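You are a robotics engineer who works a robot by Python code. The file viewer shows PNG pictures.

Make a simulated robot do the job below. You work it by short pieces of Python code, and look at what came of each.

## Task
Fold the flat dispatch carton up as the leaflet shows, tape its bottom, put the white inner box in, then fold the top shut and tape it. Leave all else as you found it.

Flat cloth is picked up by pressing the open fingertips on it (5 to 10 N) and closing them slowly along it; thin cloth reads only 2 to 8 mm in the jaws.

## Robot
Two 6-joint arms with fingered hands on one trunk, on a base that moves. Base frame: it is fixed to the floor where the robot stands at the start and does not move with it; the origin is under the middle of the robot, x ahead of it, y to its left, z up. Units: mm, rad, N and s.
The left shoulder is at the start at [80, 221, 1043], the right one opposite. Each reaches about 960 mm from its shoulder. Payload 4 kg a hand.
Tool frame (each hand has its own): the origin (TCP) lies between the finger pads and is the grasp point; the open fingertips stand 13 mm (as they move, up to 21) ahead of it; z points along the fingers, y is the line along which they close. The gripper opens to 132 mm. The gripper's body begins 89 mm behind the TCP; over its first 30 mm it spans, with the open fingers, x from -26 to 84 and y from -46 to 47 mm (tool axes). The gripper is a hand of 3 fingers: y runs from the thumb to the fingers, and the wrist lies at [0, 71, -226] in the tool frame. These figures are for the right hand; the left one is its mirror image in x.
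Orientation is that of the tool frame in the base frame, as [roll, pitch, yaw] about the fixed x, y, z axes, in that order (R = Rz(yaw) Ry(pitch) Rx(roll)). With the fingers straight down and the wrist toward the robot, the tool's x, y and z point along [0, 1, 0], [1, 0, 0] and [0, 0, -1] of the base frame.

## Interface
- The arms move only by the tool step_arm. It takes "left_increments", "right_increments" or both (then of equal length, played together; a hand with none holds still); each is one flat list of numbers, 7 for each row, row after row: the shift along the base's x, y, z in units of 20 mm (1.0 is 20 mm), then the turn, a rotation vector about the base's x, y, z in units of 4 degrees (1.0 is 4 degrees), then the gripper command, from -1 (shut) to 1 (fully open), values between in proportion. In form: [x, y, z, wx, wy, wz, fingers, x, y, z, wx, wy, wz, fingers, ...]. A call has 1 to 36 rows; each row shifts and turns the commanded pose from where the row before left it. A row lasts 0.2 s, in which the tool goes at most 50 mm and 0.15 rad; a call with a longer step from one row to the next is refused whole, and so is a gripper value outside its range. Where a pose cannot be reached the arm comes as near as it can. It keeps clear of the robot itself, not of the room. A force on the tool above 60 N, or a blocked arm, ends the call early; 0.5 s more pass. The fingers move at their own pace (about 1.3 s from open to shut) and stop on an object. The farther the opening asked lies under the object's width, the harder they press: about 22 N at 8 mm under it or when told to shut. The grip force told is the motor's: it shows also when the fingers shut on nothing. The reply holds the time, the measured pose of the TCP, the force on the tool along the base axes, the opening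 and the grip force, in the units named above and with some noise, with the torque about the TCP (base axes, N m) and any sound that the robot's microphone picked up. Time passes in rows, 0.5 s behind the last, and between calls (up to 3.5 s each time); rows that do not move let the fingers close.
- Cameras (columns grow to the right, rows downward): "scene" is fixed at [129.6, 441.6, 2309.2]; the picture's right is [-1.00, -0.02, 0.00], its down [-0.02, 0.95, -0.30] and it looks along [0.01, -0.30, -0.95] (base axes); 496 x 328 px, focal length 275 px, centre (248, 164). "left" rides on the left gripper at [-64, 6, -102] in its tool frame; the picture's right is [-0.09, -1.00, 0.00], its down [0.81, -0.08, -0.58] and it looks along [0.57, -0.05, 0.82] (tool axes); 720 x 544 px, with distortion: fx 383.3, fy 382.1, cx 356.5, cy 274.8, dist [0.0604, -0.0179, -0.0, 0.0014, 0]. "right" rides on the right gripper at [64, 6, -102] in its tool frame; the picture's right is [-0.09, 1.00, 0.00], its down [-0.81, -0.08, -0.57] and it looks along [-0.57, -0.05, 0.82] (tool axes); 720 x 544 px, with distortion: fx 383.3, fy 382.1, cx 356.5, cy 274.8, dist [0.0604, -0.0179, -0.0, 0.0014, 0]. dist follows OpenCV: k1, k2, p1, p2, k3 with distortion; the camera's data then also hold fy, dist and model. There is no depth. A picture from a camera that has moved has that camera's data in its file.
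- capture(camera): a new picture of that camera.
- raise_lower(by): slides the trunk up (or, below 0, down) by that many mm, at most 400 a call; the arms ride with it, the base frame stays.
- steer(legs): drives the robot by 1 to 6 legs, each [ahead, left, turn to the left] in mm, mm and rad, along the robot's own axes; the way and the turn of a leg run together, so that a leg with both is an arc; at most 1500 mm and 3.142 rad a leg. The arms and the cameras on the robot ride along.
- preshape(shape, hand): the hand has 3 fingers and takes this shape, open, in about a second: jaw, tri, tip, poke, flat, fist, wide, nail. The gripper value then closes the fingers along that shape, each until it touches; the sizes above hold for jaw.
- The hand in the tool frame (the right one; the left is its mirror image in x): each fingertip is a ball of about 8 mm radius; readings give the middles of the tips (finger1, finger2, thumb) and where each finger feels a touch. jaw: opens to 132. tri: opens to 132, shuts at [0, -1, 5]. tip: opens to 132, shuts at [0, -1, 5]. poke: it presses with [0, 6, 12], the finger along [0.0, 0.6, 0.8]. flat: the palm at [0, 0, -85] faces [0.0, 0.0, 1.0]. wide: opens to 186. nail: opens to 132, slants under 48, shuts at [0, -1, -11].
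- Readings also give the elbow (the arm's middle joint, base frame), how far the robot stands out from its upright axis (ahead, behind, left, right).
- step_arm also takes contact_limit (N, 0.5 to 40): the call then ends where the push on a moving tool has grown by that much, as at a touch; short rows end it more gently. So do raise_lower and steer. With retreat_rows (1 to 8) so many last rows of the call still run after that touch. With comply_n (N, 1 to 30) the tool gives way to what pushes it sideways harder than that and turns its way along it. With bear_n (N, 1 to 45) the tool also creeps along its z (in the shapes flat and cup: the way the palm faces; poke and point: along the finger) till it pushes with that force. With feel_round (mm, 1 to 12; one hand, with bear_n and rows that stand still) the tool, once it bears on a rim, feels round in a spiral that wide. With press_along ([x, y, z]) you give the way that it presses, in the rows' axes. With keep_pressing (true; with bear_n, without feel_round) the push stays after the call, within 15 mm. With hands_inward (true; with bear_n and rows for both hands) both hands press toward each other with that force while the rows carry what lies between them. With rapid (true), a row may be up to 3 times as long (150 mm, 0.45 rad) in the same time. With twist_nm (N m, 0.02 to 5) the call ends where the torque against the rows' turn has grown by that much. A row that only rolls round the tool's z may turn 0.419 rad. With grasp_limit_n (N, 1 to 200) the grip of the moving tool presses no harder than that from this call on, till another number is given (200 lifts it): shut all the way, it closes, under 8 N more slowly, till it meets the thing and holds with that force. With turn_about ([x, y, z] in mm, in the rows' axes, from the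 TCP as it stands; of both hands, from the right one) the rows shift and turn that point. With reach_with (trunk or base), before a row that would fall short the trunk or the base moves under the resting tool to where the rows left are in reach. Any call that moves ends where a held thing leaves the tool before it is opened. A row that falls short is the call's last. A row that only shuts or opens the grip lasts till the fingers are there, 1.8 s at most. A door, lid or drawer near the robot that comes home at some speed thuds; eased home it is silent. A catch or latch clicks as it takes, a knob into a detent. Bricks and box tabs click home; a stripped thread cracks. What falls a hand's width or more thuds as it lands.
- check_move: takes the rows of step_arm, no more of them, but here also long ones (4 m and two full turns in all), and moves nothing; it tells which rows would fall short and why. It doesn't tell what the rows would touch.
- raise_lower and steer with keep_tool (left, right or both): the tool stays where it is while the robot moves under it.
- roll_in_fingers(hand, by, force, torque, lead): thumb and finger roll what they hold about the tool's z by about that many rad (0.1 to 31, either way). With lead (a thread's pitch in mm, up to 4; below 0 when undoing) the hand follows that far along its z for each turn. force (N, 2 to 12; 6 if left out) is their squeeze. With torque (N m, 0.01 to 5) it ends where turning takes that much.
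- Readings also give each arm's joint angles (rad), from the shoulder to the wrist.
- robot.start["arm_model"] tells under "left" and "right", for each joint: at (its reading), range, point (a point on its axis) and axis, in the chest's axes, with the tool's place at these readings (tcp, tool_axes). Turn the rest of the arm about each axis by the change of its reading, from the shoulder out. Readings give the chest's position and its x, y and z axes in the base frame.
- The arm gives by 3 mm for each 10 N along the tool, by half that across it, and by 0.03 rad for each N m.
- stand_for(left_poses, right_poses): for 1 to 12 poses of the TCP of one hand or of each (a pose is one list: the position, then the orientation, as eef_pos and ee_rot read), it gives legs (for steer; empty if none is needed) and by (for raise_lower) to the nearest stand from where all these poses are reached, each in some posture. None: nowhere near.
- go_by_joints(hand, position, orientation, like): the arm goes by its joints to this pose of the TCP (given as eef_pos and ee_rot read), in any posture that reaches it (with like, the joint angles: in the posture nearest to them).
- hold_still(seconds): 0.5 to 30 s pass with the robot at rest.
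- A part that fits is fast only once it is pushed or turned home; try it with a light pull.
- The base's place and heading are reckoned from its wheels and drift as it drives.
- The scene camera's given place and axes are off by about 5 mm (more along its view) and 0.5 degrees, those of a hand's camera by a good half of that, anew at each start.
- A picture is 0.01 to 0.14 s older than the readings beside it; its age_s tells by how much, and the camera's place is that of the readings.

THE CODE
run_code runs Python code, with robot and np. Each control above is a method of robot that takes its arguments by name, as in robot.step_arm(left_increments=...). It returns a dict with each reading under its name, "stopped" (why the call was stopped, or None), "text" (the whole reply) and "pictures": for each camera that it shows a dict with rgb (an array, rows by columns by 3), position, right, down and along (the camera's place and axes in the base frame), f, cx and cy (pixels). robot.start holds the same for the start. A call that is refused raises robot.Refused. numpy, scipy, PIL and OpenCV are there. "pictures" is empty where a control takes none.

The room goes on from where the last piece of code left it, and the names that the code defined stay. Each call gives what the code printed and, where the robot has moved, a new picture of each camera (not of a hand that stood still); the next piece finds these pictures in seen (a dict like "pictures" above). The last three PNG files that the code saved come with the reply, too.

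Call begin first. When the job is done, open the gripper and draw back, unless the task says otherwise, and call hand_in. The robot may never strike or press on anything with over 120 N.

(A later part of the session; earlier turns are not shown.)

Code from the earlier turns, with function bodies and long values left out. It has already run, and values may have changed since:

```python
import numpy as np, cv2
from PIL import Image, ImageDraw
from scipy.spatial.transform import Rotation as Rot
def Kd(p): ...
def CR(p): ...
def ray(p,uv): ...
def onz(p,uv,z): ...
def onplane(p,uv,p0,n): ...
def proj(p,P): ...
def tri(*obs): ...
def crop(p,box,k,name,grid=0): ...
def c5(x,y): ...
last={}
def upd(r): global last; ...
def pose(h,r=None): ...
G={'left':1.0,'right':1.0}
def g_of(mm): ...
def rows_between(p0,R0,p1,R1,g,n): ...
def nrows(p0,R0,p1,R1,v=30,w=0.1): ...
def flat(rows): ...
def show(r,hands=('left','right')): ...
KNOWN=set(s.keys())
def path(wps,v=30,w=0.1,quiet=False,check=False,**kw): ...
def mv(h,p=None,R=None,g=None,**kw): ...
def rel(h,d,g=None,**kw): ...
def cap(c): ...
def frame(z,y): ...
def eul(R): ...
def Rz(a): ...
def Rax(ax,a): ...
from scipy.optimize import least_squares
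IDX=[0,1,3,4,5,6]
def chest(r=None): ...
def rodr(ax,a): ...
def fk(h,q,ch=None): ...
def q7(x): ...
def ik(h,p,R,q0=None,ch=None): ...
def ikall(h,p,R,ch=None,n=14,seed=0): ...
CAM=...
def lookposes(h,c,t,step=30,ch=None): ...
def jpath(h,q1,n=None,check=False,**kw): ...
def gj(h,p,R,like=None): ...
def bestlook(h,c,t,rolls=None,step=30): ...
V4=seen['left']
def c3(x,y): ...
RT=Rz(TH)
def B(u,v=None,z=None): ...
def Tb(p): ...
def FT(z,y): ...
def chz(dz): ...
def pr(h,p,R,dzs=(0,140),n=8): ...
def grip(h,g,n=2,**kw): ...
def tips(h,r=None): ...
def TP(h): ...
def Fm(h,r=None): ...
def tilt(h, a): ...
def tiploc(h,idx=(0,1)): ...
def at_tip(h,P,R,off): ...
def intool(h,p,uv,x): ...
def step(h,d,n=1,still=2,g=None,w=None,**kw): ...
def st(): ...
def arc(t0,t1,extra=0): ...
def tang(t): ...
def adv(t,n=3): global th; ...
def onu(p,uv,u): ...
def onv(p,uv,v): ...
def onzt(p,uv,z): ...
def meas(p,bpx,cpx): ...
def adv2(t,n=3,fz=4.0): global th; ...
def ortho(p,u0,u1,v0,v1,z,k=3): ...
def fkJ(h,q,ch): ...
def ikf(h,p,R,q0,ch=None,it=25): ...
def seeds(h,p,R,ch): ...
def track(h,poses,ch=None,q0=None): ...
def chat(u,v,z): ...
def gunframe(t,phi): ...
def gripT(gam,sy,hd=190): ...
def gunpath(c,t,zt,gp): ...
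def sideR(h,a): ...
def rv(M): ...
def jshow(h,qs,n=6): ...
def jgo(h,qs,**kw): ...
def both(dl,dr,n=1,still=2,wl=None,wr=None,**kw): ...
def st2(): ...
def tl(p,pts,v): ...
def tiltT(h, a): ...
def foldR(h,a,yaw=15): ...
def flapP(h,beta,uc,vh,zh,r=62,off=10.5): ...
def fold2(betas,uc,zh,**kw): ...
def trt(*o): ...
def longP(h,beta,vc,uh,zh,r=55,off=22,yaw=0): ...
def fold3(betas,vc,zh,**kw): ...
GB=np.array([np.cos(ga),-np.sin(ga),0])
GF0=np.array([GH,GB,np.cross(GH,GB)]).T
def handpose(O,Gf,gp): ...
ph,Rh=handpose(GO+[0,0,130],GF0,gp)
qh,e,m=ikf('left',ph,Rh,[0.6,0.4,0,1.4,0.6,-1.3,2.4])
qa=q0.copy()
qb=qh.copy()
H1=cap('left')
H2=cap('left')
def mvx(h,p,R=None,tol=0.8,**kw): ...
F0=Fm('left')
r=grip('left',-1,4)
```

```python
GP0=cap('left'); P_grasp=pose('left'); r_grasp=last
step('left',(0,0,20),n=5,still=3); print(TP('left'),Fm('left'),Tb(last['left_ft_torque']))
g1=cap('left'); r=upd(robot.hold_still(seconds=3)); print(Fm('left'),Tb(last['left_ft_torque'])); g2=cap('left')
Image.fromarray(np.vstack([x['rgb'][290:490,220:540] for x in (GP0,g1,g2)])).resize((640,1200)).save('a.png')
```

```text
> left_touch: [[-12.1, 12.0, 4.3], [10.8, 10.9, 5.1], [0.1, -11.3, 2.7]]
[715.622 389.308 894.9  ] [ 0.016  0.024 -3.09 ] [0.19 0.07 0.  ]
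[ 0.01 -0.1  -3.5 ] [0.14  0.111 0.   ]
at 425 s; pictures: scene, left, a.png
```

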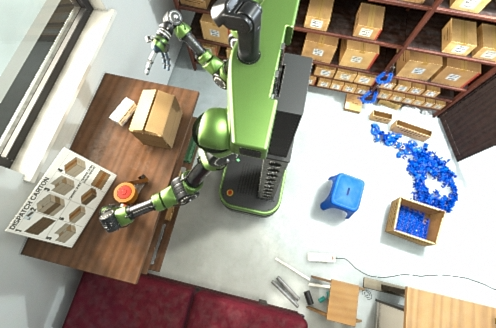

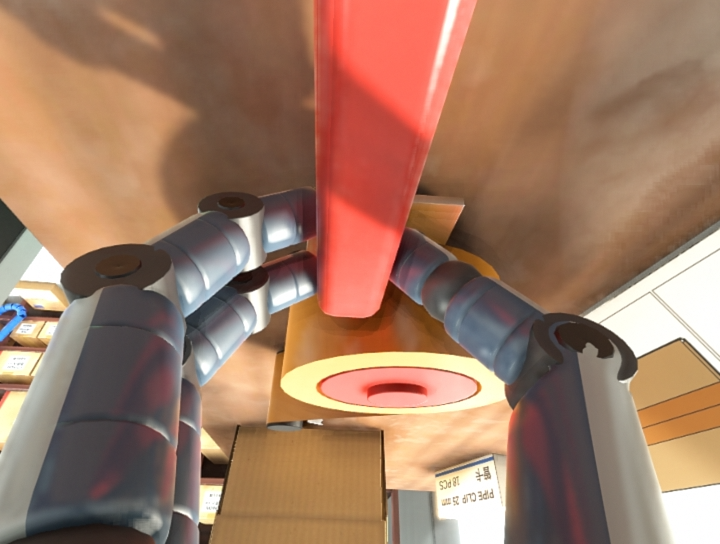

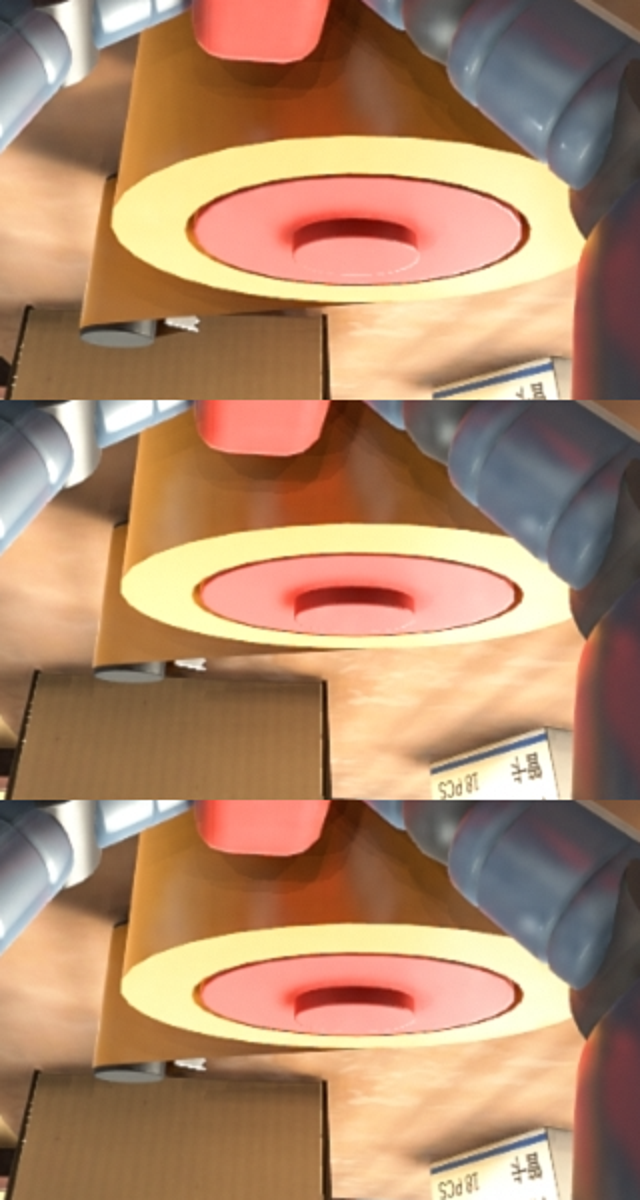

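```python
Gf1=Rax(GB,6.5)@GF0
if Gf1[2,0]<0: Gf1=Rax(GB,-6.5)@GF0
pT,RTl=TP('left'),RT.T@pose('left')[1]
GIN=[np.array([184.5,32.8,-5.]),Gf1.T@RTl]   # TCP in gun frame, tool axes in gun frame
O1=pT-Gf1@GIN[0]; print(Gf1,O1,O1+Gf1@[0,0,30])
def gun_now(GI=None):
    GI=GI or GIN; Gf=RT.T@pose('left')[1]@GI[1].T; return TP('left')-Gf@GI[0],Gf
MP=np.array([[104.2,58.9,-29],[0,0,-27.5],[11.6,25.7,-26]])
print(proj(g2,[B(O1+Gf1@m) for m in MP]),proj(GP0,[B(np.array([678.3,204.5,869])+GF0@m) for m in MP]))
Gt=gunframe((0,1,0),35); dR=Rot.from_matrix(Gt@Gf1.T); print(np.degrees(dR.magnitude()))
nose0=O1+Gf1@[0,0,30]
def pivot_pose(f):
    Gf=Rot.from_rotvec(dR.as_rotvec()*f).as_matrix()@Gf1
    tau=np.arccos(abs(Gf[2,2])); lift=max(0,np.degrees(tau)-52)*2.0
    n=nose0+[0,0,12*(np.sin(tau)-np.sin(np.radians(6.5)))+lift]
    return n-Gf@[0,0,30],Gf,np.degrees(tau)
PV=[handpose(*pivot_pose(f)[:2],GIN) for f in np.linspace(0,1,13)]
m,Qs=track('left',PV,q0=last['left_joint angles']); print(m)
for f,P,q in zip(np.linspace(0,1,13),PV,Qs): print(round(pivot_pose(f)[2]),Tb(P[0]),np.round(q[IDX],2))
```

```text
[[ 0.023  1.     0.003]
 [ 0.993 -0.023  0.113]
 [ 0.113  0.    -0.994]] [678.684 207.351 869.046] [678.761 210.746 839.239]
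[[396.863 399.389]
 [285.846 426.486]
 [323.649 423.211]] [[396.484 418.063]
 [279.737 459.222]
 [319.756 454.354]]
99.10167831471679
0.401716320162693
7 [715.622 389.308 894.9  ] [ 0.61  0.45  1.13  0.67 -1.2   2.48]
12 [720.158 383.308 909.984] [ 0.61  0.38  1.26  0.73 -1.19  2.39]
19 [722.634 376.319 925.407] [ 0.61  0.32  1.37  0.8  -1.18  2.28]
26 [722.998 368.486 940.603] [ 0.62  0.26  1.47  0.88 -1.17  2.16]
33 [721.243 359.971 955.212] [ 0.63  0.2   1.55  0.97 -1.17  2.03]
40 [717.406 350.951 968.923] [ 0.64  0.15  1.62  1.06 -1.17  1.88]
48 [711.565 341.612 981.45 ] [ 0.66  0.1   1.68  1.17 -1.19  1.73]
55 [703.842 332.15  998.63 ] [ 0.68  0.05  1.73  1.27 -1.22  1.58]
62 [ 694.397  322.759 1022.45 ] [ 0.7   0.01  1.8   1.36 -1.28  1.46]
69 [ 683.426  313.635 1044.258] [ 0.73 -0.03  1.84  1.45 -1.34  1.33]
76 [ 671.156  304.966 1063.86 ] [ 0.76 -0.06  1.88  1.54 -1.42  1.21]
83 [ 657.843  296.933 1081.093] [ 0.8  -0.08  1.9   1.62 -1.51  1.08]
90 [ 643.761  289.703 1095.827] [ 0.83 -0.1   1.9   1.69 -1.61  0.96]
at 425 s; pictures: none, as the robot has not moved
```

```python
def gunview(name='a.png',GI=None,p=None):
    p=p or cap('left'); O,Gf=gun_now(GI); im=Image.fromarray(p['rgb']).resize((1440,1088),Image.BICUBIC); d=ImageDraw.Draw(im)
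    th_=np.linspace(0,2*np.pi,40)
    for c,r_ in (((104.2,58.9,-25.5),53.5),((104.2,58.9,-29),14),((0,0,-27.5),12)):
        uv=proj(p,[B(O+Gf@(np.array(c)+[r_*np.cos(t),r_*np.sin(t),0])) for t in th_])*2+.5
        d.line([tuple(x) for x in uv],fill=(0,255,0))
    im=im.crop((300,500,1200,1088)); 
    if name: im.save(name)
    return im
ims=[]
for seg in (PV[1:5],PV[5:8],PV[8:]):
    r=path({'left':seg},v=12,w=0.06,quiet=True); step('left',(0,0,0)); print(TP('left'),Fm('left'),Tb(last['left_ft_torque']))
    ims.append(np.array(gunview(None)))
Image.fromarray(np.vstack(ims)).resize((675,1323)).save('a.png')
```

```text
> left_touch: [[-11.8, 10.1, 4.0], [11.9, 10.8, 4.8], [-0.1, -10.8, 2.4]]
[721.334 359.752 954.2  ] [-0.138 -0.172 -3.67 ] [ 0.2    0.072 -0.03 ]
  > left_touch: [[-11.4, 11.2, 4.7], [11.7, 11.9, 5.0], [0.3, -11.4, 4.2]]
[703.028 329.307 998.9  ] [ 0.074  0.087 -3.94 ] [0.241 0.019 0.   ]
  > left_touch: [[-10.3, 11.6, 4.5], [11.6, 12.2, 5.5], [0.0, -10.5, 3.6]]
[ 644.05   289.623 1095.9  ] [ 0.03  0.2  -3.97] [ 0.2    0.021 -0.04 ]
at 436 s; pictures: scene, left, a.png
```

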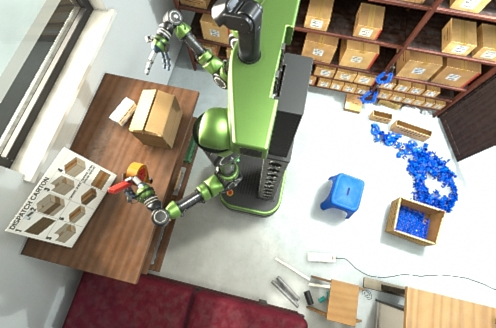

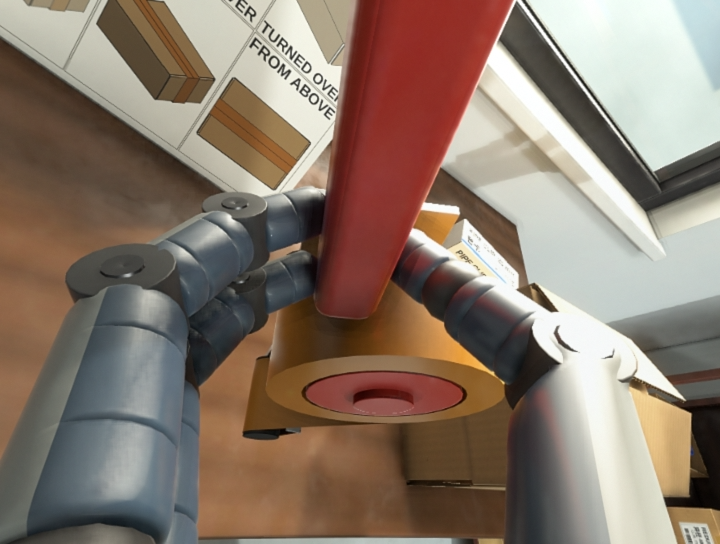

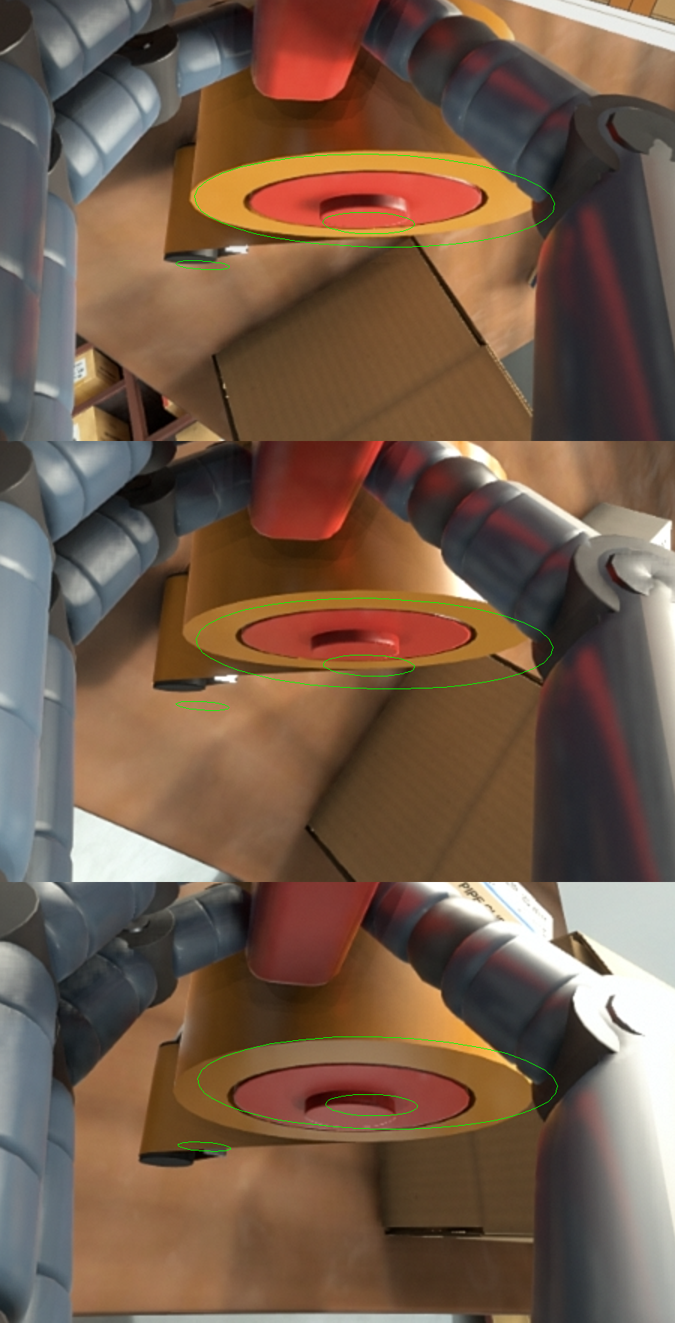

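```python
lib6=r'''
from scipy.ndimage import distance_transform_edt, map_coordinates
def redsdf(p):
    a=cv2.GaussianBlur(p['rgb'].astype('float32'),(0,0),0.8); R_,G_,B_=a[...,0],a[...,1],a[...,2]
    m=((G_-B_)/(R_-B_+1e-3)<0.24)&((R_-G_)/(R_+1e-3)>0.25)&(R_>25)
    m=cv2.morphologyEx(m.astype('uint8'),cv2.MORPH_CLOSE,np.ones((3,3),'uint8'))
    cs,_=cv2.findContours(m,cv2.RETR_EXTERNAL,cv2.CHAIN_APPROX_NONE); mm=np.zeros_like(m)
    for c in cs:
        if cv2.contourArea(c)>1200: cv2.drawContours(mm,[c],-1,1,-1)
    mm=mm>0
    return np.where(mm,-(distance_transform_edt(mm)-.5),distance_transform_edt(~mm)-.5),mm
def gun_contour(sh):
    t=np.radians(np.r_[np.linspace(-140,140,36)])
    disc=np.stack([104.2+sh[0]*np.cos(t),58.9+sh[0]*np.sin(t),np.full_like(t,sh[1])],1)
    hs=np.r_[np.linspace(165,172,2),np.linspace(205,240,8)]
    l=np.stack([hs,np.full_like(hs,sh[2]),np.full_like(hs,-13)],1); r_=np.stack([hs,np.full_like(hs,sh[3]),np.full_like(hs,-13)],1)
    e=np.array([[sh[4],b,-14] for b in (28,31,34,37)])
    return np.vstack([disc,l,r_,e])
def toolproj(p,P):
    K,d=Kd(p); c=(P-CAM['left']['p'])@CAM['left']['R']
    return cv2.projectPoints(np.ascontiguousarray(c),np.zeros(3),np.zeros(3),K,d)[0][:,0]
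def xGI(x,GI0): return [GI0[0]+x[3:6],Rot.from_rotvec(np.radians(x[:3])).as_matrix().T@GI0[1]]
def sample(S,uv): return map_coordinates(S,[uv[:,1],uv[:,0]],order=1,mode='nearest')
def gunfit(p,x0,GI0,sh):
    S,_=redsdf(p); C=gun_contour(sh)
    def f(x):
        GI=xGI(x,GI0); return np.r_[sample(S,toolproj(p,(C-GI[0])@GI[1])),0.3*x[3:6]]
    best=None
    for dx in ([0,0,0],[0,0,5],[0,0,-5]):
        o=least_squares(f,x0+np.r_[dx,0,0,0],loss='soft_l1',f_scale=1.5,diff_step=None,x_scale=1.,max_nfev=40)
        if best is None or o.cost<best.cost: best=o
    return best.x,float(np.median(np.abs(best.fun[:-3])))
'''
open('lib6.py','w').write(lib6); exec(lib6)
g3=cap('left')
# calibrate shape on the picture taken while the gun still lay on the table
GI_t=[GF0.T@(Tb(P_grasp[0])-np.array([678.3,204.5,869])),GF0.T@RT.T@P_grasp[1]]; print(GI_t[0])
S,mm=redsdf(GP0)
o=least_squares(lambda sh: sample(S,toolproj(GP0,(gun_contour(sh)-GI_t[0])@GI_t[1])),[37,-25.5,22.3,43.3,160],loss='soft_l1'); SH=o.x; print(SH,np.abs(o.fun).mean())
for nm,pp in (('GP0',GP0),('g2',g2),('g3',g3)):
    x,e=gunfit(pp,np.zeros(6),GI_t,SH); GI=xGI(x,GI_t); print(nm,x,e,toolproj(pp,(MP-GI[0])@GI[1]).round(0).tolist())
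Image.fromarray(np.hstack([redsdf(GP0)[1],redsdf(g3)[1]]).astype('uint8')*255).save('b.png')
gunview('a.png',GI,g3)
```

```text
[183.538  34.829  -5.1  ]
[ 35.276 -27.257  20.795  43.025 154.435] 1.643673978893161
GP0 [ 0.743  0.27   0.161 -0.009  0.248  0.278] 0.7165229422606679 [[397.0, 411.0], [279.0, 456.0], [319.0, 450.0]]
g2 [ 1.691  6.509 -0.092  0.516 -0.184  0.398] 0.7428649677787795 [[398.0, 393.0], [285.0, 425.0], [323.0, 420.0]]
g3 [ 0.689  3.975  4.706 -0.008 -0.594 -0.041] 0.28321338055181233 [[383.0, 400.0], [260.0, 434.0], [301.0, 430.0]]
at 436 s; pictures: b.png, a.png
```

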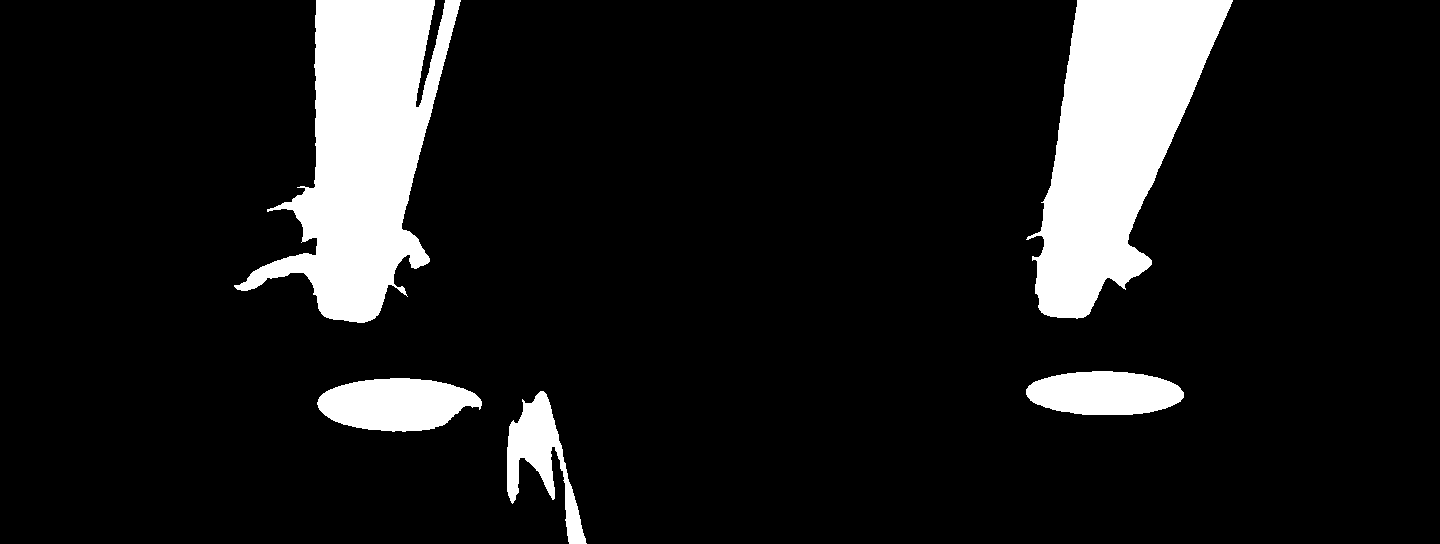

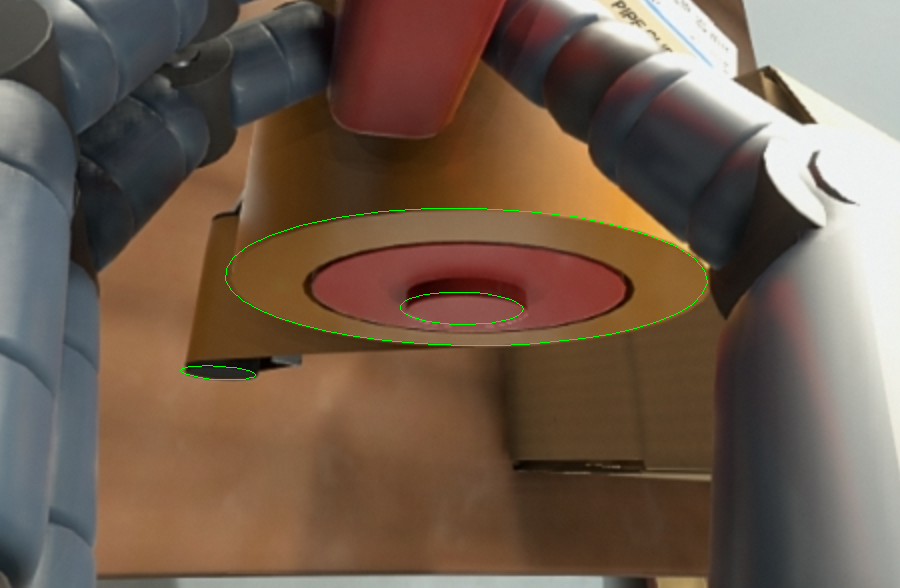

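```python
XG=np.array(x)
def gt(show=True):
    global XG,GIN,gpic
    gpic=cap('left'); XG,e=gunfit(gpic,XG,GI_t,SH); GIN=xGI(XG,GI_t); O,Gf=gun_now()
    phi=np.degrees(np.arctan2(Gf[1,0],Gf[2,0])); lean=np.degrees(np.arcsin(Gf[0,0])); yaw=np.degrees(np.arctan2(Gf[1,2],Gf[0,2]))
    if show: print('roller',O.round(1),'phi %.1f lean %.1f yaw %.1f'%(phi,lean,yaw),'x',XG.round(1),'e %.1f'%e,'F',Fm('left').round(1),'T',Tb(last['left_ft_torque']).round(2))
    return O,Gf,phi
def gun_to(O,phi,t=(0,1,0),**kw):
    P=handpose(np.array(O,float),gunframe(t,phi),GIN); r=mv('left',*P,quiet=True,**kw); step_q('left'); return r
def step_q(h,n=2):
    return upd(robot.step_arm(**{h+'_increments':[0,0,0,0,0,0,G[h]]*n}))
gt()
for ph in (35,55,70,35,10,-10,10):
    gun_to((690,150,1020),ph,v=20,w=0.08); gt(); print('   ',last['left_joint angles'])
```

```text
roller [640.5 226.2 920.2] phi 30.4 lean 2.5 yaw -0.6 x [ 0.8  3.9  4.8  0.  -0.6 -0. ] e 0.3 F [ 0.   0.2 -4. ] T [ 0.2   0.02 -0.04]
roller [ 689.   152.  1019.3] phi 34.4 lean 0.4 yaw -0.7 x [ 0.7  3.3  5.4  0.5 -0.5 -0.2] e 0.5 F [-0.   0.1 -4. ] T [ 0.25  0.03 -0.02]
    [0.621, -0.087, 0.0, 2.119, 1.684, -1.337, 1.178]
roller [ 691.   152.8 1014.7] phi 54.0 lean -0.3 yaw 0.5 x [ 0.6  3.6  6.2  0.9 -0.5 -0. ] e 0.6 F [-0.2 -0.1 -4.1] T [ 0.28  0.03 -0.01]
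    [0.733, -0.054, 0.0, 1.859, 1.97, -1.332, 1.183]
roller [ 689.1  150.  1021.7] phi 69.6 lean 0.2 yaw -0.2 x [ 0.9  3.6  6.7  0.9 -0.9 -0. ] e 0.5 F [ 0.2  0.3 -4.4] T [ 0.3   0.02 -0.02]
    [0.777, -0.017, 0.0, 1.63, 2.178, -1.353, 1.197]
roller [ 691.9  152.4 1018.5] phi 34.7 lean 0.3 yaw -0.3 x [ 1.   3.   6.8  0.5 -0.7  0. ] e 0.4 F [ 0.2  0.1 -4.3] T [ 0.22  0.04 -0.01]
    [0.621, -0.087, 0.0, 2.103, 1.707, -1.319, 1.176]
roller [ 686.   143.  1021.2] phi 11.3 lean 0.6 yaw -0.4 x [ 0.7  2.9  5.8  0.7 -0.9 -0.2] e 0.4 F [-0.6 -0.1 -4.1] T [0.13 0.02 0.02]
    [0.344, -0.143, 0.0, 2.363, 1.239, -1.279, 1.178]
roller [ 689.5  148.1 1018.2] phi -8.6 lean 0.6 yaw -0.1 x [ 0.4  2.2  4.4  1.1 -1.  -0.8] e 0.5 F [-0.1 -0.2 -4.2] T [ 0.03  0.02 -0.03]
    [0.023, -0.161, 0.0, 2.429, 0.759, -1.241, 1.166]
roller [ 689.5  152.9 1019.7] phi 8.7 lean -0.1 yaw 0.0 x [ 0.4  2.3  5.4  0.3 -1.  -0.3] e 0.5 F [-0.4  0.1 -3.9] T [ 0.12  0.02 -0.04]
    [0.33, -0.15, 0.0, 2.368, 1.201, -1.272, 1.141]
at 452 s; pictures: scene, left
```

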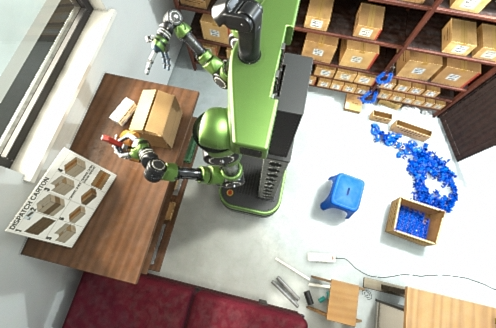

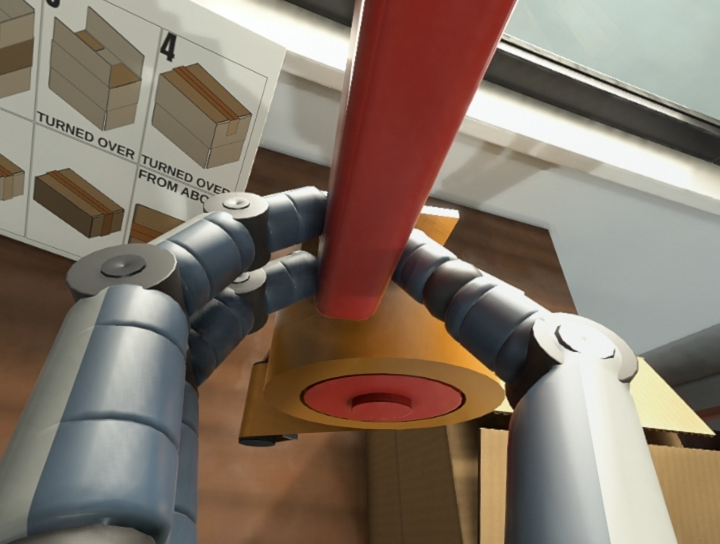

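```python
def caps(h,q,ch):
    p,R,pts=fk(h,q,ch); sx=1 if h=='right' else -1
    palm=p+R@[0,0,-110]
    return [(pts[1],pts[3],60),(pts[3],pts[5],50),(pts[5],palm,50),(palm,p+R@[0,40,-43],24),(palm,p+R@[0,-35,-43],16),(p+R@[0,40,-43],p,20),(p+R@[sx*66,-15,-110],p+R@[sx*66,25,-110],22)]
def segd(a,b,c,d):
    t=np.linspace(0,1,12)[:,None]; P=a+(b-a)*t; v=d-c; s_=np.clip((P-c)@v/(v@v),0,1)[:,None]
    return np.linalg.norm(P-c-v*s_,axis=1).min()
def clear(qL,qR,ch): return min(segd(a,b,c,d)-r1-r2 for a,b,r1 in caps('left',qL,ch) for c,d,r2 in caps('right',qR,ch))
def holdR(az=0,tl=18):
    a,t=np.radians(az),np.radians(tl); z=np.array([np.cos(a)*np.cos(t),np.sin(a)*np.cos(t),-np.sin(t)])
    return FT(z,(np.sin(a),-np.cos(a),0))
cH=np.array([-12,3,4.])
def holdP(u,v,z,az=0,tl=18): R=holdR(az,tl); return (B(u,v,z)-R@cH,R)
for zt in (1028,945):
 for bu,bv in ((135,-75),(90,-130),(70,-190),(120,-200)):
  for cz in (1400,1467,1540):
    ch=chat(bu,bv,cz)
    K=[(-250,-40,-8),(-250,12,-8),(-185,12,-5),(-120,12,0),(-60,12,15),(-20,12,45),(22,10,62),(22,-55,62),(26,-55,32)]
    PL=[handpose(np.array([689,v,zt+z]),gunframe((0,1,0),ph),GIN) for v,z,ph in K]
    mL,QL=track('left',PL,ch,q0=[-0.8,0.3,0,1.7,-0.3,-0.8,2.0])
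    mR,QR=track('right',[holdP(692,-120,zt+8),holdP(625,-130,zt+8)],ch)
    if QR is None or len(QL)<9: print(zt,bu,bv,cz,'fail'); continue
    print(zt,bu,bv,cz,round(mL,2),round(mR,2),np.round(QR[0][IDX],1).tolist(),[round(clear(QL[i],QR[0 if i<3 else 1],ch)) for i in range(9)])
```

```text
1028 135 -75 1400 0.08 0.25 [-0.4, -0.2, 2.2, 0.5, -0.7, 1.3] [-7, 16, 46, 51, 76, 171, 247, 233, 164]
1028 135 -75 1467 0.19 0.35 [-0.4, -0.3, 2.0, 0.7, -0.5, 1.1] [4, 36, 63, 51, 76, 171, 247, 233, 164]
1028 135 -75 1540 0.33 0.21 [-0.4, -0.2, 1.8, 1.0, -0.4, 0.7] [12, 49, 64, 51, 76, 171, 247, 233, 164]
1028 90 -130 1400 0.17 0.4 [-0.5, -0.1, 2.0, 0.4, -0.7, 1.4] [-7, 16, 43, 51, 76, 171, 247, 233, 164]
1028 90 -130 1467 0.27 0.35 [-0.5, -0.1, 1.8, 0.5, -0.5, 1.3] [4, 35, 62, 51, 76, 171, 247, 233, 164]
1028 90 -130 1540 0.41 0.16 [-0.5, -0.1, 1.6, 0.8, -0.3, 0.9] [11, 47, 64, 51, 76, 171, 247, 233, 164]
1028 70 -190 1400 0.22 0.52 [-0.6, 0.1, 1.9, 0.2, -0.6, 1.6] [-8, 12, 39, 51, 76, 171, 231, 231, 164]
1028 70 -190 1467 0.32 0.33 [-0.6, 0.0, 1.7, 0.3, -0.4, 1.5] [3, 32, 59, 51, 76, 171, 231, 231, 164]
1028 70 -190 1540 0.46 0.12 [-0.6, 0.1, 1.5, 0.5, -0.2, 1.2] [8, 44, 64, 51, 76, 171, 234, 233, 164]
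1028 120 -200 1400 0.08 0.45 [-0.7, -0.0, 2.0, 0.0, -0.6, 1.7] [-11, 6, 33, 51, 76, 171, 196, 195, 164]
1028 120 -200 1467 0.18 0.33 [-0.7, -0.0, 1.8, 0.1, -0.4, 1.7] [2, 30, 57, 51, 76, 171, 195, 195, 164]
1028 120 -200 1540 0.32 0.12 [-0.7, -0.0, 1.6, 0.1, -0.2, 1.6] [10, 46, 64, 51, 76, 171, 199, 200, 164]
945 135 -75 1400 0.22 0.32 [-0.4, -0.3, 2.0, 0.7, -0.5, 1.0] [7, 39, 64, 51, 76, 171, 247, 233, 164]
945 135 -75 1467 0.36 0.19 [-0.4, -0.2, 1.7, 1.1, -0.4, 0.7] [12, 50, 64, 51, 76, 171, 247, 233, 164]
945 135 -75 1540 0.33 0.16 [-0.4, -0.2, 1.5, 1.6, -0.3, 0.1] [10, 49, 64, 51, 76, 171, 247, 233, 164]
945 90 -130 1400 0.3 0.3 [-0.5, -0.1, 1.8, 0.6, -0.5, 1.2] [6, 38, 64, 51, 76, 171, 247, 233, 164]
945 90 -130 1467 0.43 0.14 [-0.5, -0.1, 1.6, 0.9, -0.3, 0.9] [11, 48, 64, 51, 76, 171, 247, 233, 164]
945 90 -130 1540 0.28 0.06 [-0.5, -0.0, 1.3, 1.7, -0.2, 0.0] [6, 45, 64, 51, 76, 171, 247, 233, 164]
945 70 -190 1400 0.34 0.29 [-0.6, 0.0, 1.7, 0.3, -0.4, 1.4] [5, 36, 62, 51, 76, 171, 230, 230, 164]
945 70 -190 1467 0.48 0.09 [-0.6, 0.1, 1.4, 0.6, -0.2, 1.1] [8, 45, 64, 51, 76, 171, 235, 233, 164]
945 70 -190 1540 0.29 -0.05 [-0.6, 0.1, 1.1, 2.0, -0.1, -0.3] [1, 40, 64, 51, 75, 171, 247, 233, 164]
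945 120 -200 1400 0.21 0.28 [-0.7, -0.0, 1.8, 0.1, -0.4, 1.7] [5, 34, 62, 51, 76, 171, 195, 196, 164]
945 120 -200 1467 0.35 0.09 [-0.7, -0.0, 1.6, 0.1, -0.2, 1.6] [10, 47, 64, 51, 76, 171, 200, 203, 164]
945 120 -200 1540 0.31 -0.05 [-0.7, 0.0, 1.3, -0.5, 0.0, 2.3] [4, 44, 64, 51, 76, 171, 225, 233, 164]
at 452 s; pictures: none, as the robot has not moved
```

```python
r=upd(robot.raise_lower(by=70)); print(Tb(r['chest position']))
ch=chest(); zt=1028
K=[(-265,-40,-8),(-250,-40,-8),(-250,12,-8),(-185,12,-5),(-120,12,0),(-60,12,15),(-20,12,45),(22,10,62),(22,-55,62),(26,-55,32)]
PL=[handpose(np.array([689,v,zt+z]),gunframe((0,1,0),ph),GIN) for v,z,ph in K]
mL,QL=track('left',PL,ch,q0=[-0.8,0.3,0,1.7,-0.3,-0.8,2.0]); print(mL)
for az in (0,10):
  for v in (-120,-95):
    for tl_ in (12,18):
        mR,QR=track('right',[holdP(698,v,zt+70,az,tl_),holdP(698,v,zt+8,az,tl_),holdP(625,v-20,zt+8,az,tl_)],ch,q0=[-0.4,-0.2,0,1.8,-2.1,0.4,-2.4])
        print(az,v,tl_,round(mR,2),np.round(QR[1][IDX],2).tolist(),[round(clear(QL[i],QR[1 if i<4 else 2],ch)) for i in range(10)])
```

```text
[ 133.893  -77.968 1536.2  ]
0.33073305341225634
0 -120 12 0.06 [-0.39, -0.24, 1.72, -1.82, 0.32, -2.8] [27, 30, 65, 73, 63, 92, 185, 260, 244, 177]
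0 -120 18 0.24 [-0.38, -0.23, 1.78, -2.17, 0.4, -2.38] [9, 12, 49, 62, 51, 81, 180, 257, 243, 174]
0 -95 12 0.07 [-0.47, -0.21, 1.7, -1.9, 0.24, -2.71] [22, 24, 58, 82, 64, 79, 162, 235, 219, 153]
0 -95 18 0.16 [-0.45, -0.2, 1.76, -2.3, 0.34, -2.24] [5, 6, 41, 64, 52, 68, 157, 233, 218, 150]
10 -120 12 -0.02 [-0.25, -0.23, 1.72, -1.72, 0.63, -2.93] [33, 37, 76, 65, 64, 102, 201, 267, 252, 192]
10 -120 18 0.27 [-0.24, -0.22, 1.78, -1.93, 0.67, -2.66] [15, 18, 59, 54, 51, 91, 195, 265, 251, 189]
10 -95 12 0.02 [-0.33, -0.21, 1.7, -1.74, 0.55, -2.91] [29, 31, 68, 75, 62, 88, 178, 244, 227, 170]
10 -95 18 0.34 [-0.32, -0.21, 1.76, -1.98, 0.6, -2.6] [11, 13, 51, 61, 50, 76, 171, 242, 226, 164]
at 454 s; pictures: scene, right, left
```

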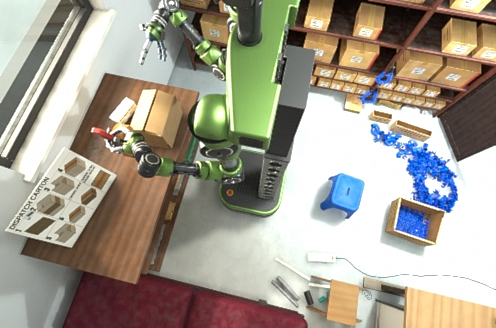

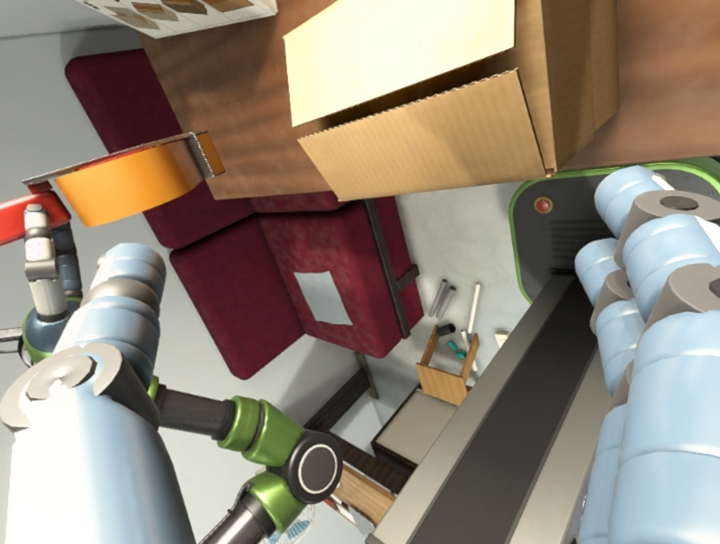

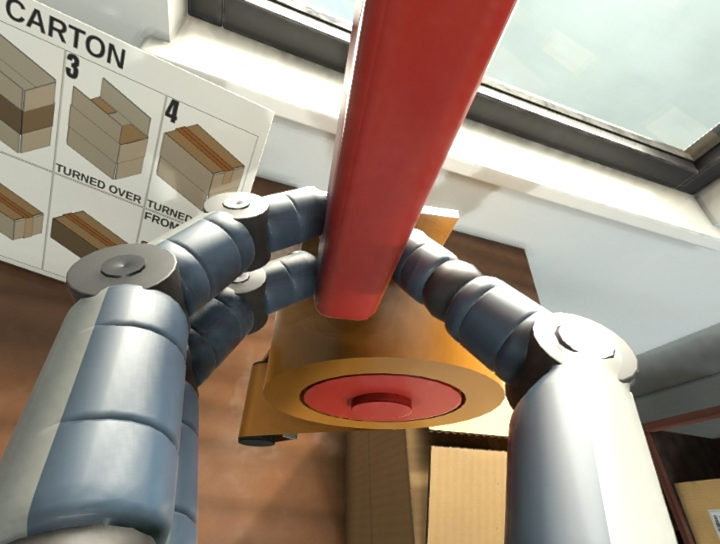

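```python
AZ,TL=10,12
r=grip('right',-1,3)
qh,e,m=ikf('right',*holdP(690,-130,1110,AZ,TL),[-0.3,-0.2,0,1.9,1.4,-0.6,0.2]); print(qh,e,m)
qb=qh.copy(); qb[0]=0.45; qb[3]=2.0; qb[1]=0.0
print(last['right_joint angles']); jshow('right',[qb,qh])
```

```text
right open 0.0 gf 22.2 [[11.9, 4.3, 3.0], [-12.2, 4.0, 4.0], [-0.5, 0.4, 2.0]] F [-0.7, -0.8, -0.8] None
[-0.219 -0.279  0.     1.971  1.172 -0.711  0.522] 0.0011234008738107547 0.5944430953762994
[0.396, 0.293, 0.0, 2.012, -1.618, 1.78, -0.857]
   [ 635. -231. 1412.] wr [ 596. -459. 1365.] el [ 327. -346. 1181.]
   [ 612. -332. 1537.] wr [ 584. -459. 1340.] el [ 308. -339. 1174.]
   [ 641. -495. 1538.] wr [ 572. -458. 1316.] el [ 288. -331. 1169.]
   [ 718. -575. 1419.] wr [ 558. -456. 1292.] el [ 268. -323. 1164.]
   [ 774. -498. 1293.] wr [ 543. -454. 1270.] el [ 248. -314. 1162.]
   [ 782. -417. 1257.] wr [ 546. -404. 1248.] el [ 229. -303. 1160.]
   [ 777. -337. 1222.] wr [ 542. -355. 1227.] el [ 209. -297. 1160.]
   [ 759. -261. 1188.] wr [ 529. -310. 1207.] el [ 188. -297. 1160.]
   [ 729. -190. 1155.] wr [ 509. -270. 1188.] el [ 167. -302. 1162.]
   [ 688. -127. 1123.] wr [ 483. -235. 1169.] el [ 148. -313. 1165.]
at 459 s; pictures: scene, right
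```

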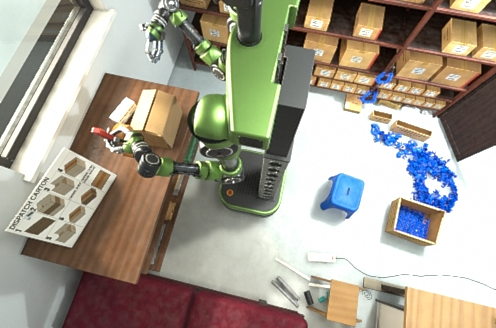

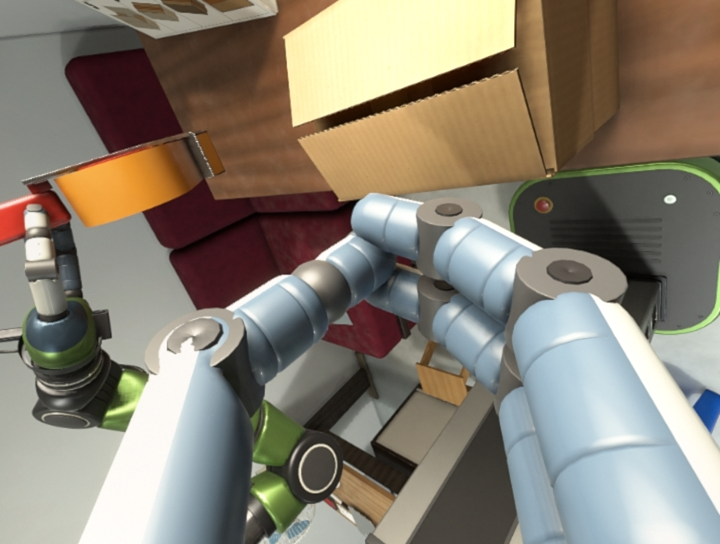

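```python
def overlay_gun(p,name,box,k=6):
    O,Gf=gun_now(); im=Image.fromarray(p['rgb']).crop(box); im=im.resize((im.width*k,im.height*k),Image.BICUBIC); d=ImageDraw.Draw(im)
    th_=np.linspace(0,2*np.pi,30)
    def L(P,c): 
        uv=(proj(p,[B(O+Gf@np.array(x,float)) for x in P])-box[:2]+.5)*k; d.line([tuple(x) for x in uv],fill=c)
    for a in (-27.5,26): L([(12*np.cos(t),12*np.sin(t),a) for t in th_],(0,255,0))
    L([(11.6,25.7,-26),(11.6,25.7,26)],(0,255,255)); im.save(name)
gt(); overlay_gun(cap('right'),'a.png',(130,100,260,210),8)
ok=jgo('right',[qb,qh])
```

```text
roller [ 690.4  154.  1090.1] phi 8.6 lean -0.4 yaw 0.2 x [ 0.6  2.6  5.6  0.9 -1.1 -0.4] e 0.5 F [ 0.  -0.2 -4.1] T [ 0.1   0.05 -0.01]
right at [ 686.421 -129.493 1123.4  ] [-0.213, -0.286, 0.0, 1.981, 1.166, -0.719, 0.524]
at 473 s; pictures: scene, right, a.png
```

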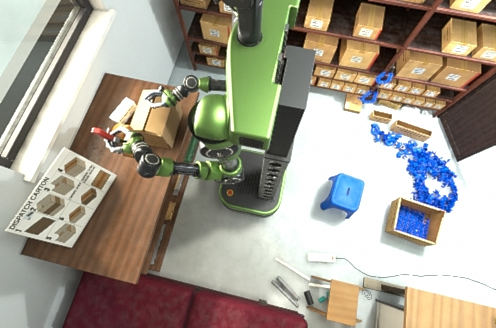

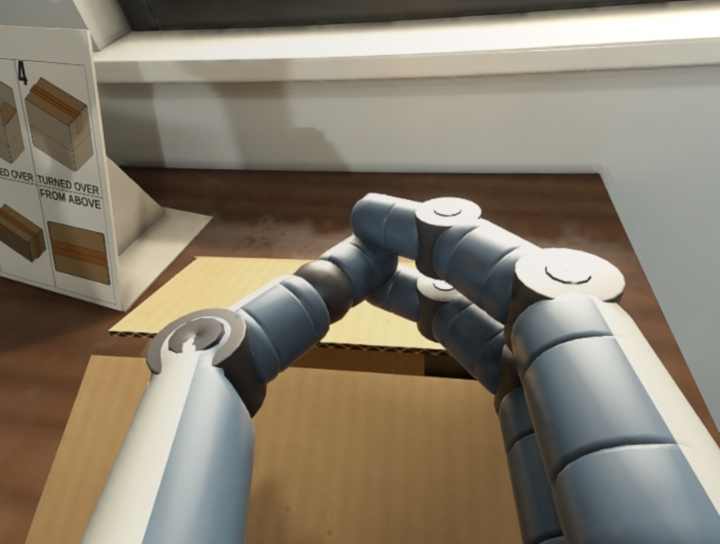

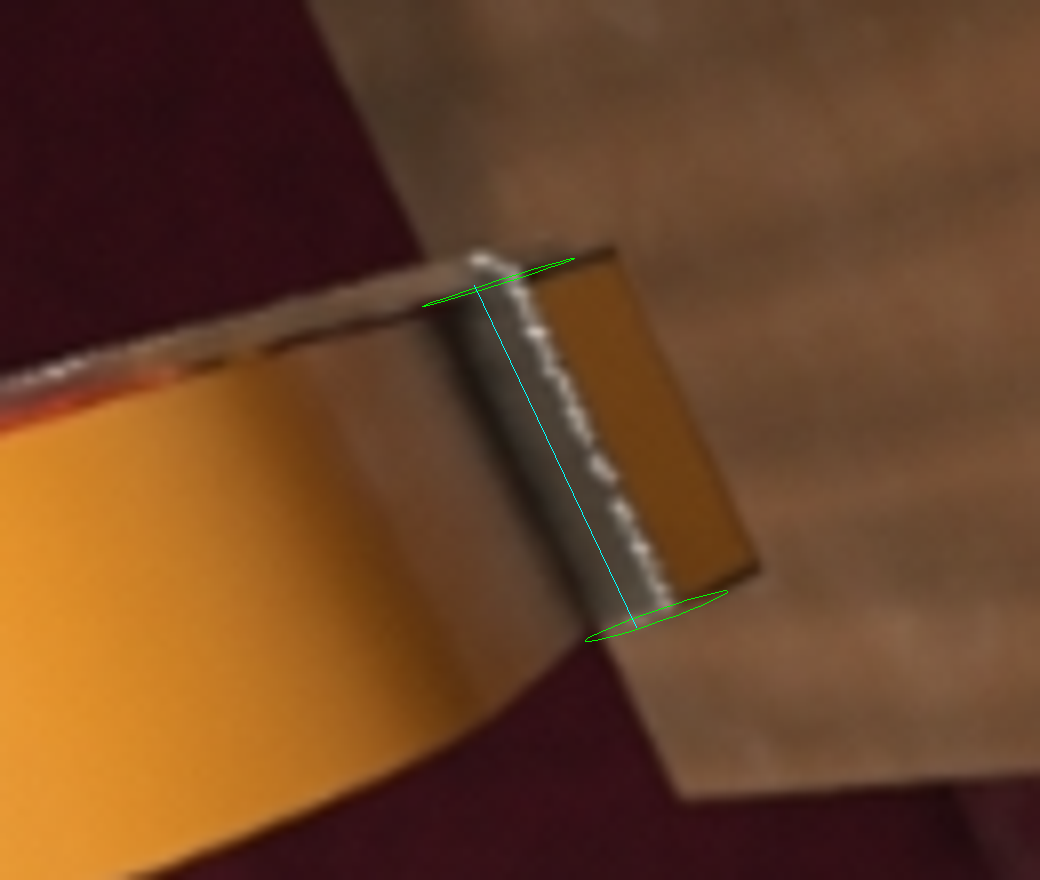

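```python
p=seen['right']
print('far tip',onzt(p,(109,331),1055),onzt(p,(440,349),1055),'near tip',onzt(p,(92,355),1055),onzt(p,(470,379),1055))
r=mvx('right',*holdP(699,-105,1072,AZ,TL)); print(tips('right'))
for i in range(12):
    step('right',(0,0,-6 if i<5 else -1.5),n=2); print(tips('right')[1],Fm('right'))
    if Fm('right')[2]>8: break
```

```text
far tip [ 692.12     2.546 1055.   ] [ 697.619 -157.964 1055.   ] near tip [ 678.659    2.484 1055.   ] [ 684.688 -170.028 1055.   ]
[[ 704.495 -104.07  1096.187]
 [ 699.468 -105.829 1071.748]
 [ 698.139 -101.662 1084.942]]
  > left_touch: [[-11.8, 10.3, 5.4], [12.4, 12.0, 5.7], [-0.5, -10.8, 3.4]]
[ 701.329 -105.256 1065.757] [-0.24   0.369  0.47 ]
  > left_touch: [[-10.9, 10.4, 4.6], [12.3, 11.6, 4.8], [-0.8, -10.8, 3.8]]
  > right_touch: [-, [-20.3, 23.0, -13.6], -]
[ 699.029 -105.812 1061.057] [-0.071 -0.25   1.31 ]
  > left_touch: [[-11.1, 10.3, 5.1], [11.8, 11.7, 5.2], [-0.8, -10.7, 3.4]]
  > right_touch: [-, [-19.0, 23.4, -12.7], -]
[ 698.665 -105.797 1055.163] [ 0.913 -0.413  2.73 ]
  > left_touch: [[-10.9, 9.7, 4.9], [12.1, 11.1, 5.1], [-0.1, -11.4, 2.9]]
  > right_touch: [-, [-18.1, 22.6, -12.1], -]
[ 699.328 -104.558 1047.971] [ 1.052 -0.691  3.39 ]
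  > left_touch: [[-11.5, 9.6, 4.5], [12.3, 11.5, 4.4], [0.1, -10.6, 3.0]]
  > right_touch: [-, [-18.8, 22.0, -10.7], -]
[ 698.997 -104.932 1043.171] [0.289 0.182 3.92 ]
  > left_touch: [[-11.3, 9.7, 4.7], [12.2, 12.2, 4.9], [-0.5, -11.6, 2.2]]
  > right_touch: [-, [-19.2, 22.1, -11.2], -]
[ 699.838 -104.554 1042.371] [ 0.697 -0.407  3.79 ]
  > left_touch: [[-10.3, 10.0, 4.3], [12.6, 12.1, 4.9], [0.3, -10.7, 3.5]]
  > right_touch: [-, [-19.2, 21.6, -11.6], -]
[ 700.197 -105.198 1040.373] [0.909 0.096 4.49 ]
  > left_touch: [[-11.1, 10.2, 4.7], [11.9, 12.0, 5.5], [0.3, -11.6, 2.8]]
  > right_touch: [-, [-18.1, 21.6, -11.7], -]
[ 700.015 -103.161 1039.307] [0.571 0.302 4.11 ]
  > left_touch: [[-11.0, 10.7, 5.0], [11.8, 12.0, 3.9], [-0.1, -10.4, 2.9]]
  > right_touch: [-, [-18.9, 21.2, -10.7], -]
[ 700.098 -102.963 1038.714] [1.128 0.765 5.02 ]
  > left_touch: [[-11.2, 10.9, 4.6], [12.3, 11.8, 4.4], [-0.8, -11.2, 2.8]]
  > right_touch: [-, [-18.6, 21.1, -11.7], -]
[ 699.044 -103.378 1036.711] [1.163 0.251 4.79 ]
  > left_touch: [[-10.5, 9.8, 4.4], [11.3, 12.1, 5.7], [-0.5, -10.9, 3.0]]
  > right_touch: [-, [-18.9, 21.0, -11.0], -]
[ 699.612 -103.159 1035.811] [0.839 0.092 4.9  ]
  > left_touch: [[-10.7, 10.1, 4.7], [12.5, 12.4, 5.7], [-0.4, -11.0, 3.2]]
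  > right_touch: [-, [-18.9, 21.4, -11.5], -]
[ 699.183 -102.523 1034.31 ] [-0.283 -1.887  6.2  ]
at 486 s; pictures: scene, right
```

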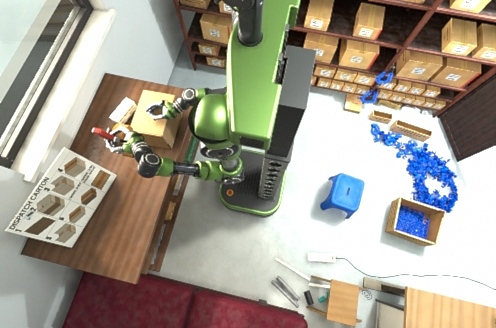

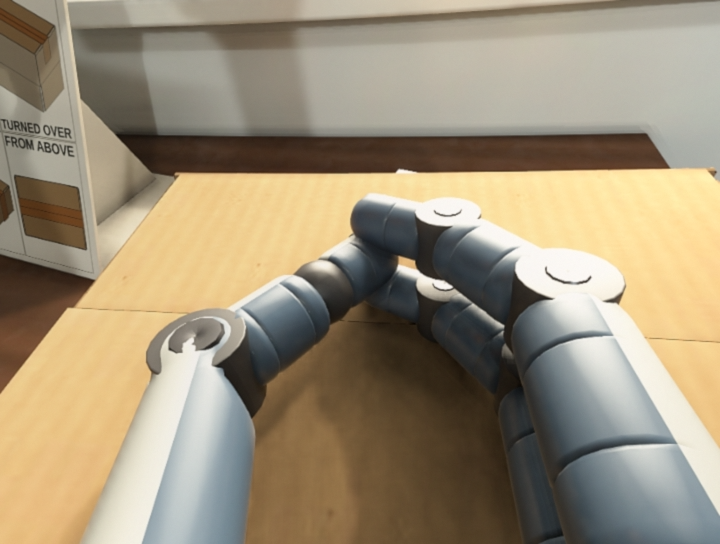

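```python
KNOWN|={'left_touch'}
step('right',(0,0,-1.5)); print(tips('right')[1],Fm('right'))
p=cap('right')
ZTOP=1027.
print('seam',onzt(p,(72,309),ZTOP),onzt(p,(360,321),ZTOP),onzt(p,(715,341),ZTOP),'far corners',onzt(p,(177,173),ZTOP),onzt(p,(712,169),ZTOP))
W=[handpose(np.array(O,float),gunframe((0,1,0),ph),GIN) for O,ph in [((690,100,1130),5),((691,-100,1130),0),((693,-285,1120),-8)]]
path({'left':W},check=True)
```

```text
> right_touch: [-, [-18.7, 21.5, -11.1], -]
[ 699.22  -102.519 1034.212] [ 0.071 -1.18   9.2  ]
seam [ 683.557    3.261 1027.   ] [ 687.627 -101.612 1027.   ] [ 690.813 -202.004 1027.   ] far corners [ 773.189    8.145 1027.   ] [ 779.408 -235.396 1027.   ]
every row is in reach
left fingertips at the last pose, as now bent (base frame): [[615.0, -464.0, 1308.0], [608.0, -460.0, 1286.0], [603.0, -494.0, 1296.0]]
at 487 s; pictures: scene
```

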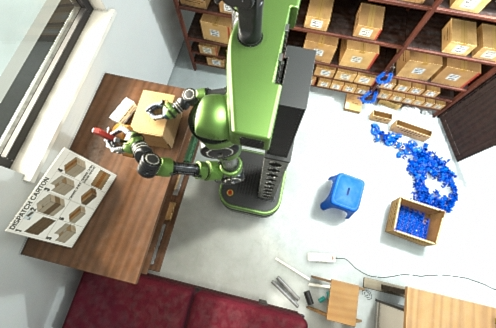

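```python
TD=np.array([-0.0353,0.9994,0]); 
def seam(v,z): return np.array([687.6-0.0353*(v+101.6),v,z])
r=path({'left':W},v=25,w=0.08,quiet=True); step_q('left'); gt()
P=[handpose(seam(-275,z),gunframe(TD,-8),GIN) for z in (1050,ZTOP-38)]
path({'left':P},check=True)
gun_to(seam(-275,1050),-8,TD,v=15); gt(); print(Fm('right'))
```

```text
roller [ 695.3 -289.8 1121.1] phi -6.7 lean -0.3 yaw -0.8 x [-0.1  2.6  4.3 -0.5 -0.7  0.1] e 0.3 F [ 0.2 -0.2 -3.7] T [0.05 0.   0.  ]
every row is in reach
left fingertips at the last pose, as now bent (base frame): [[619.0, -453.0, 1176.0], [611.0, -449.0, 1154.0], [608.0, -483.0, 1163.0]]
roller [ 692.4 -274.1 1050.5] phi -8.0 lean 0.9 yaw 1.9 x [-0.3  2.5  4.2 -0.3 -0.7 -0.1] e 0.4 F [-0.3  0.1 -4.1] T [ 0.04 -0.02 -0.03]
[1.088 0.91  8.56 ]
at 495 s; pictures: scene, left
```

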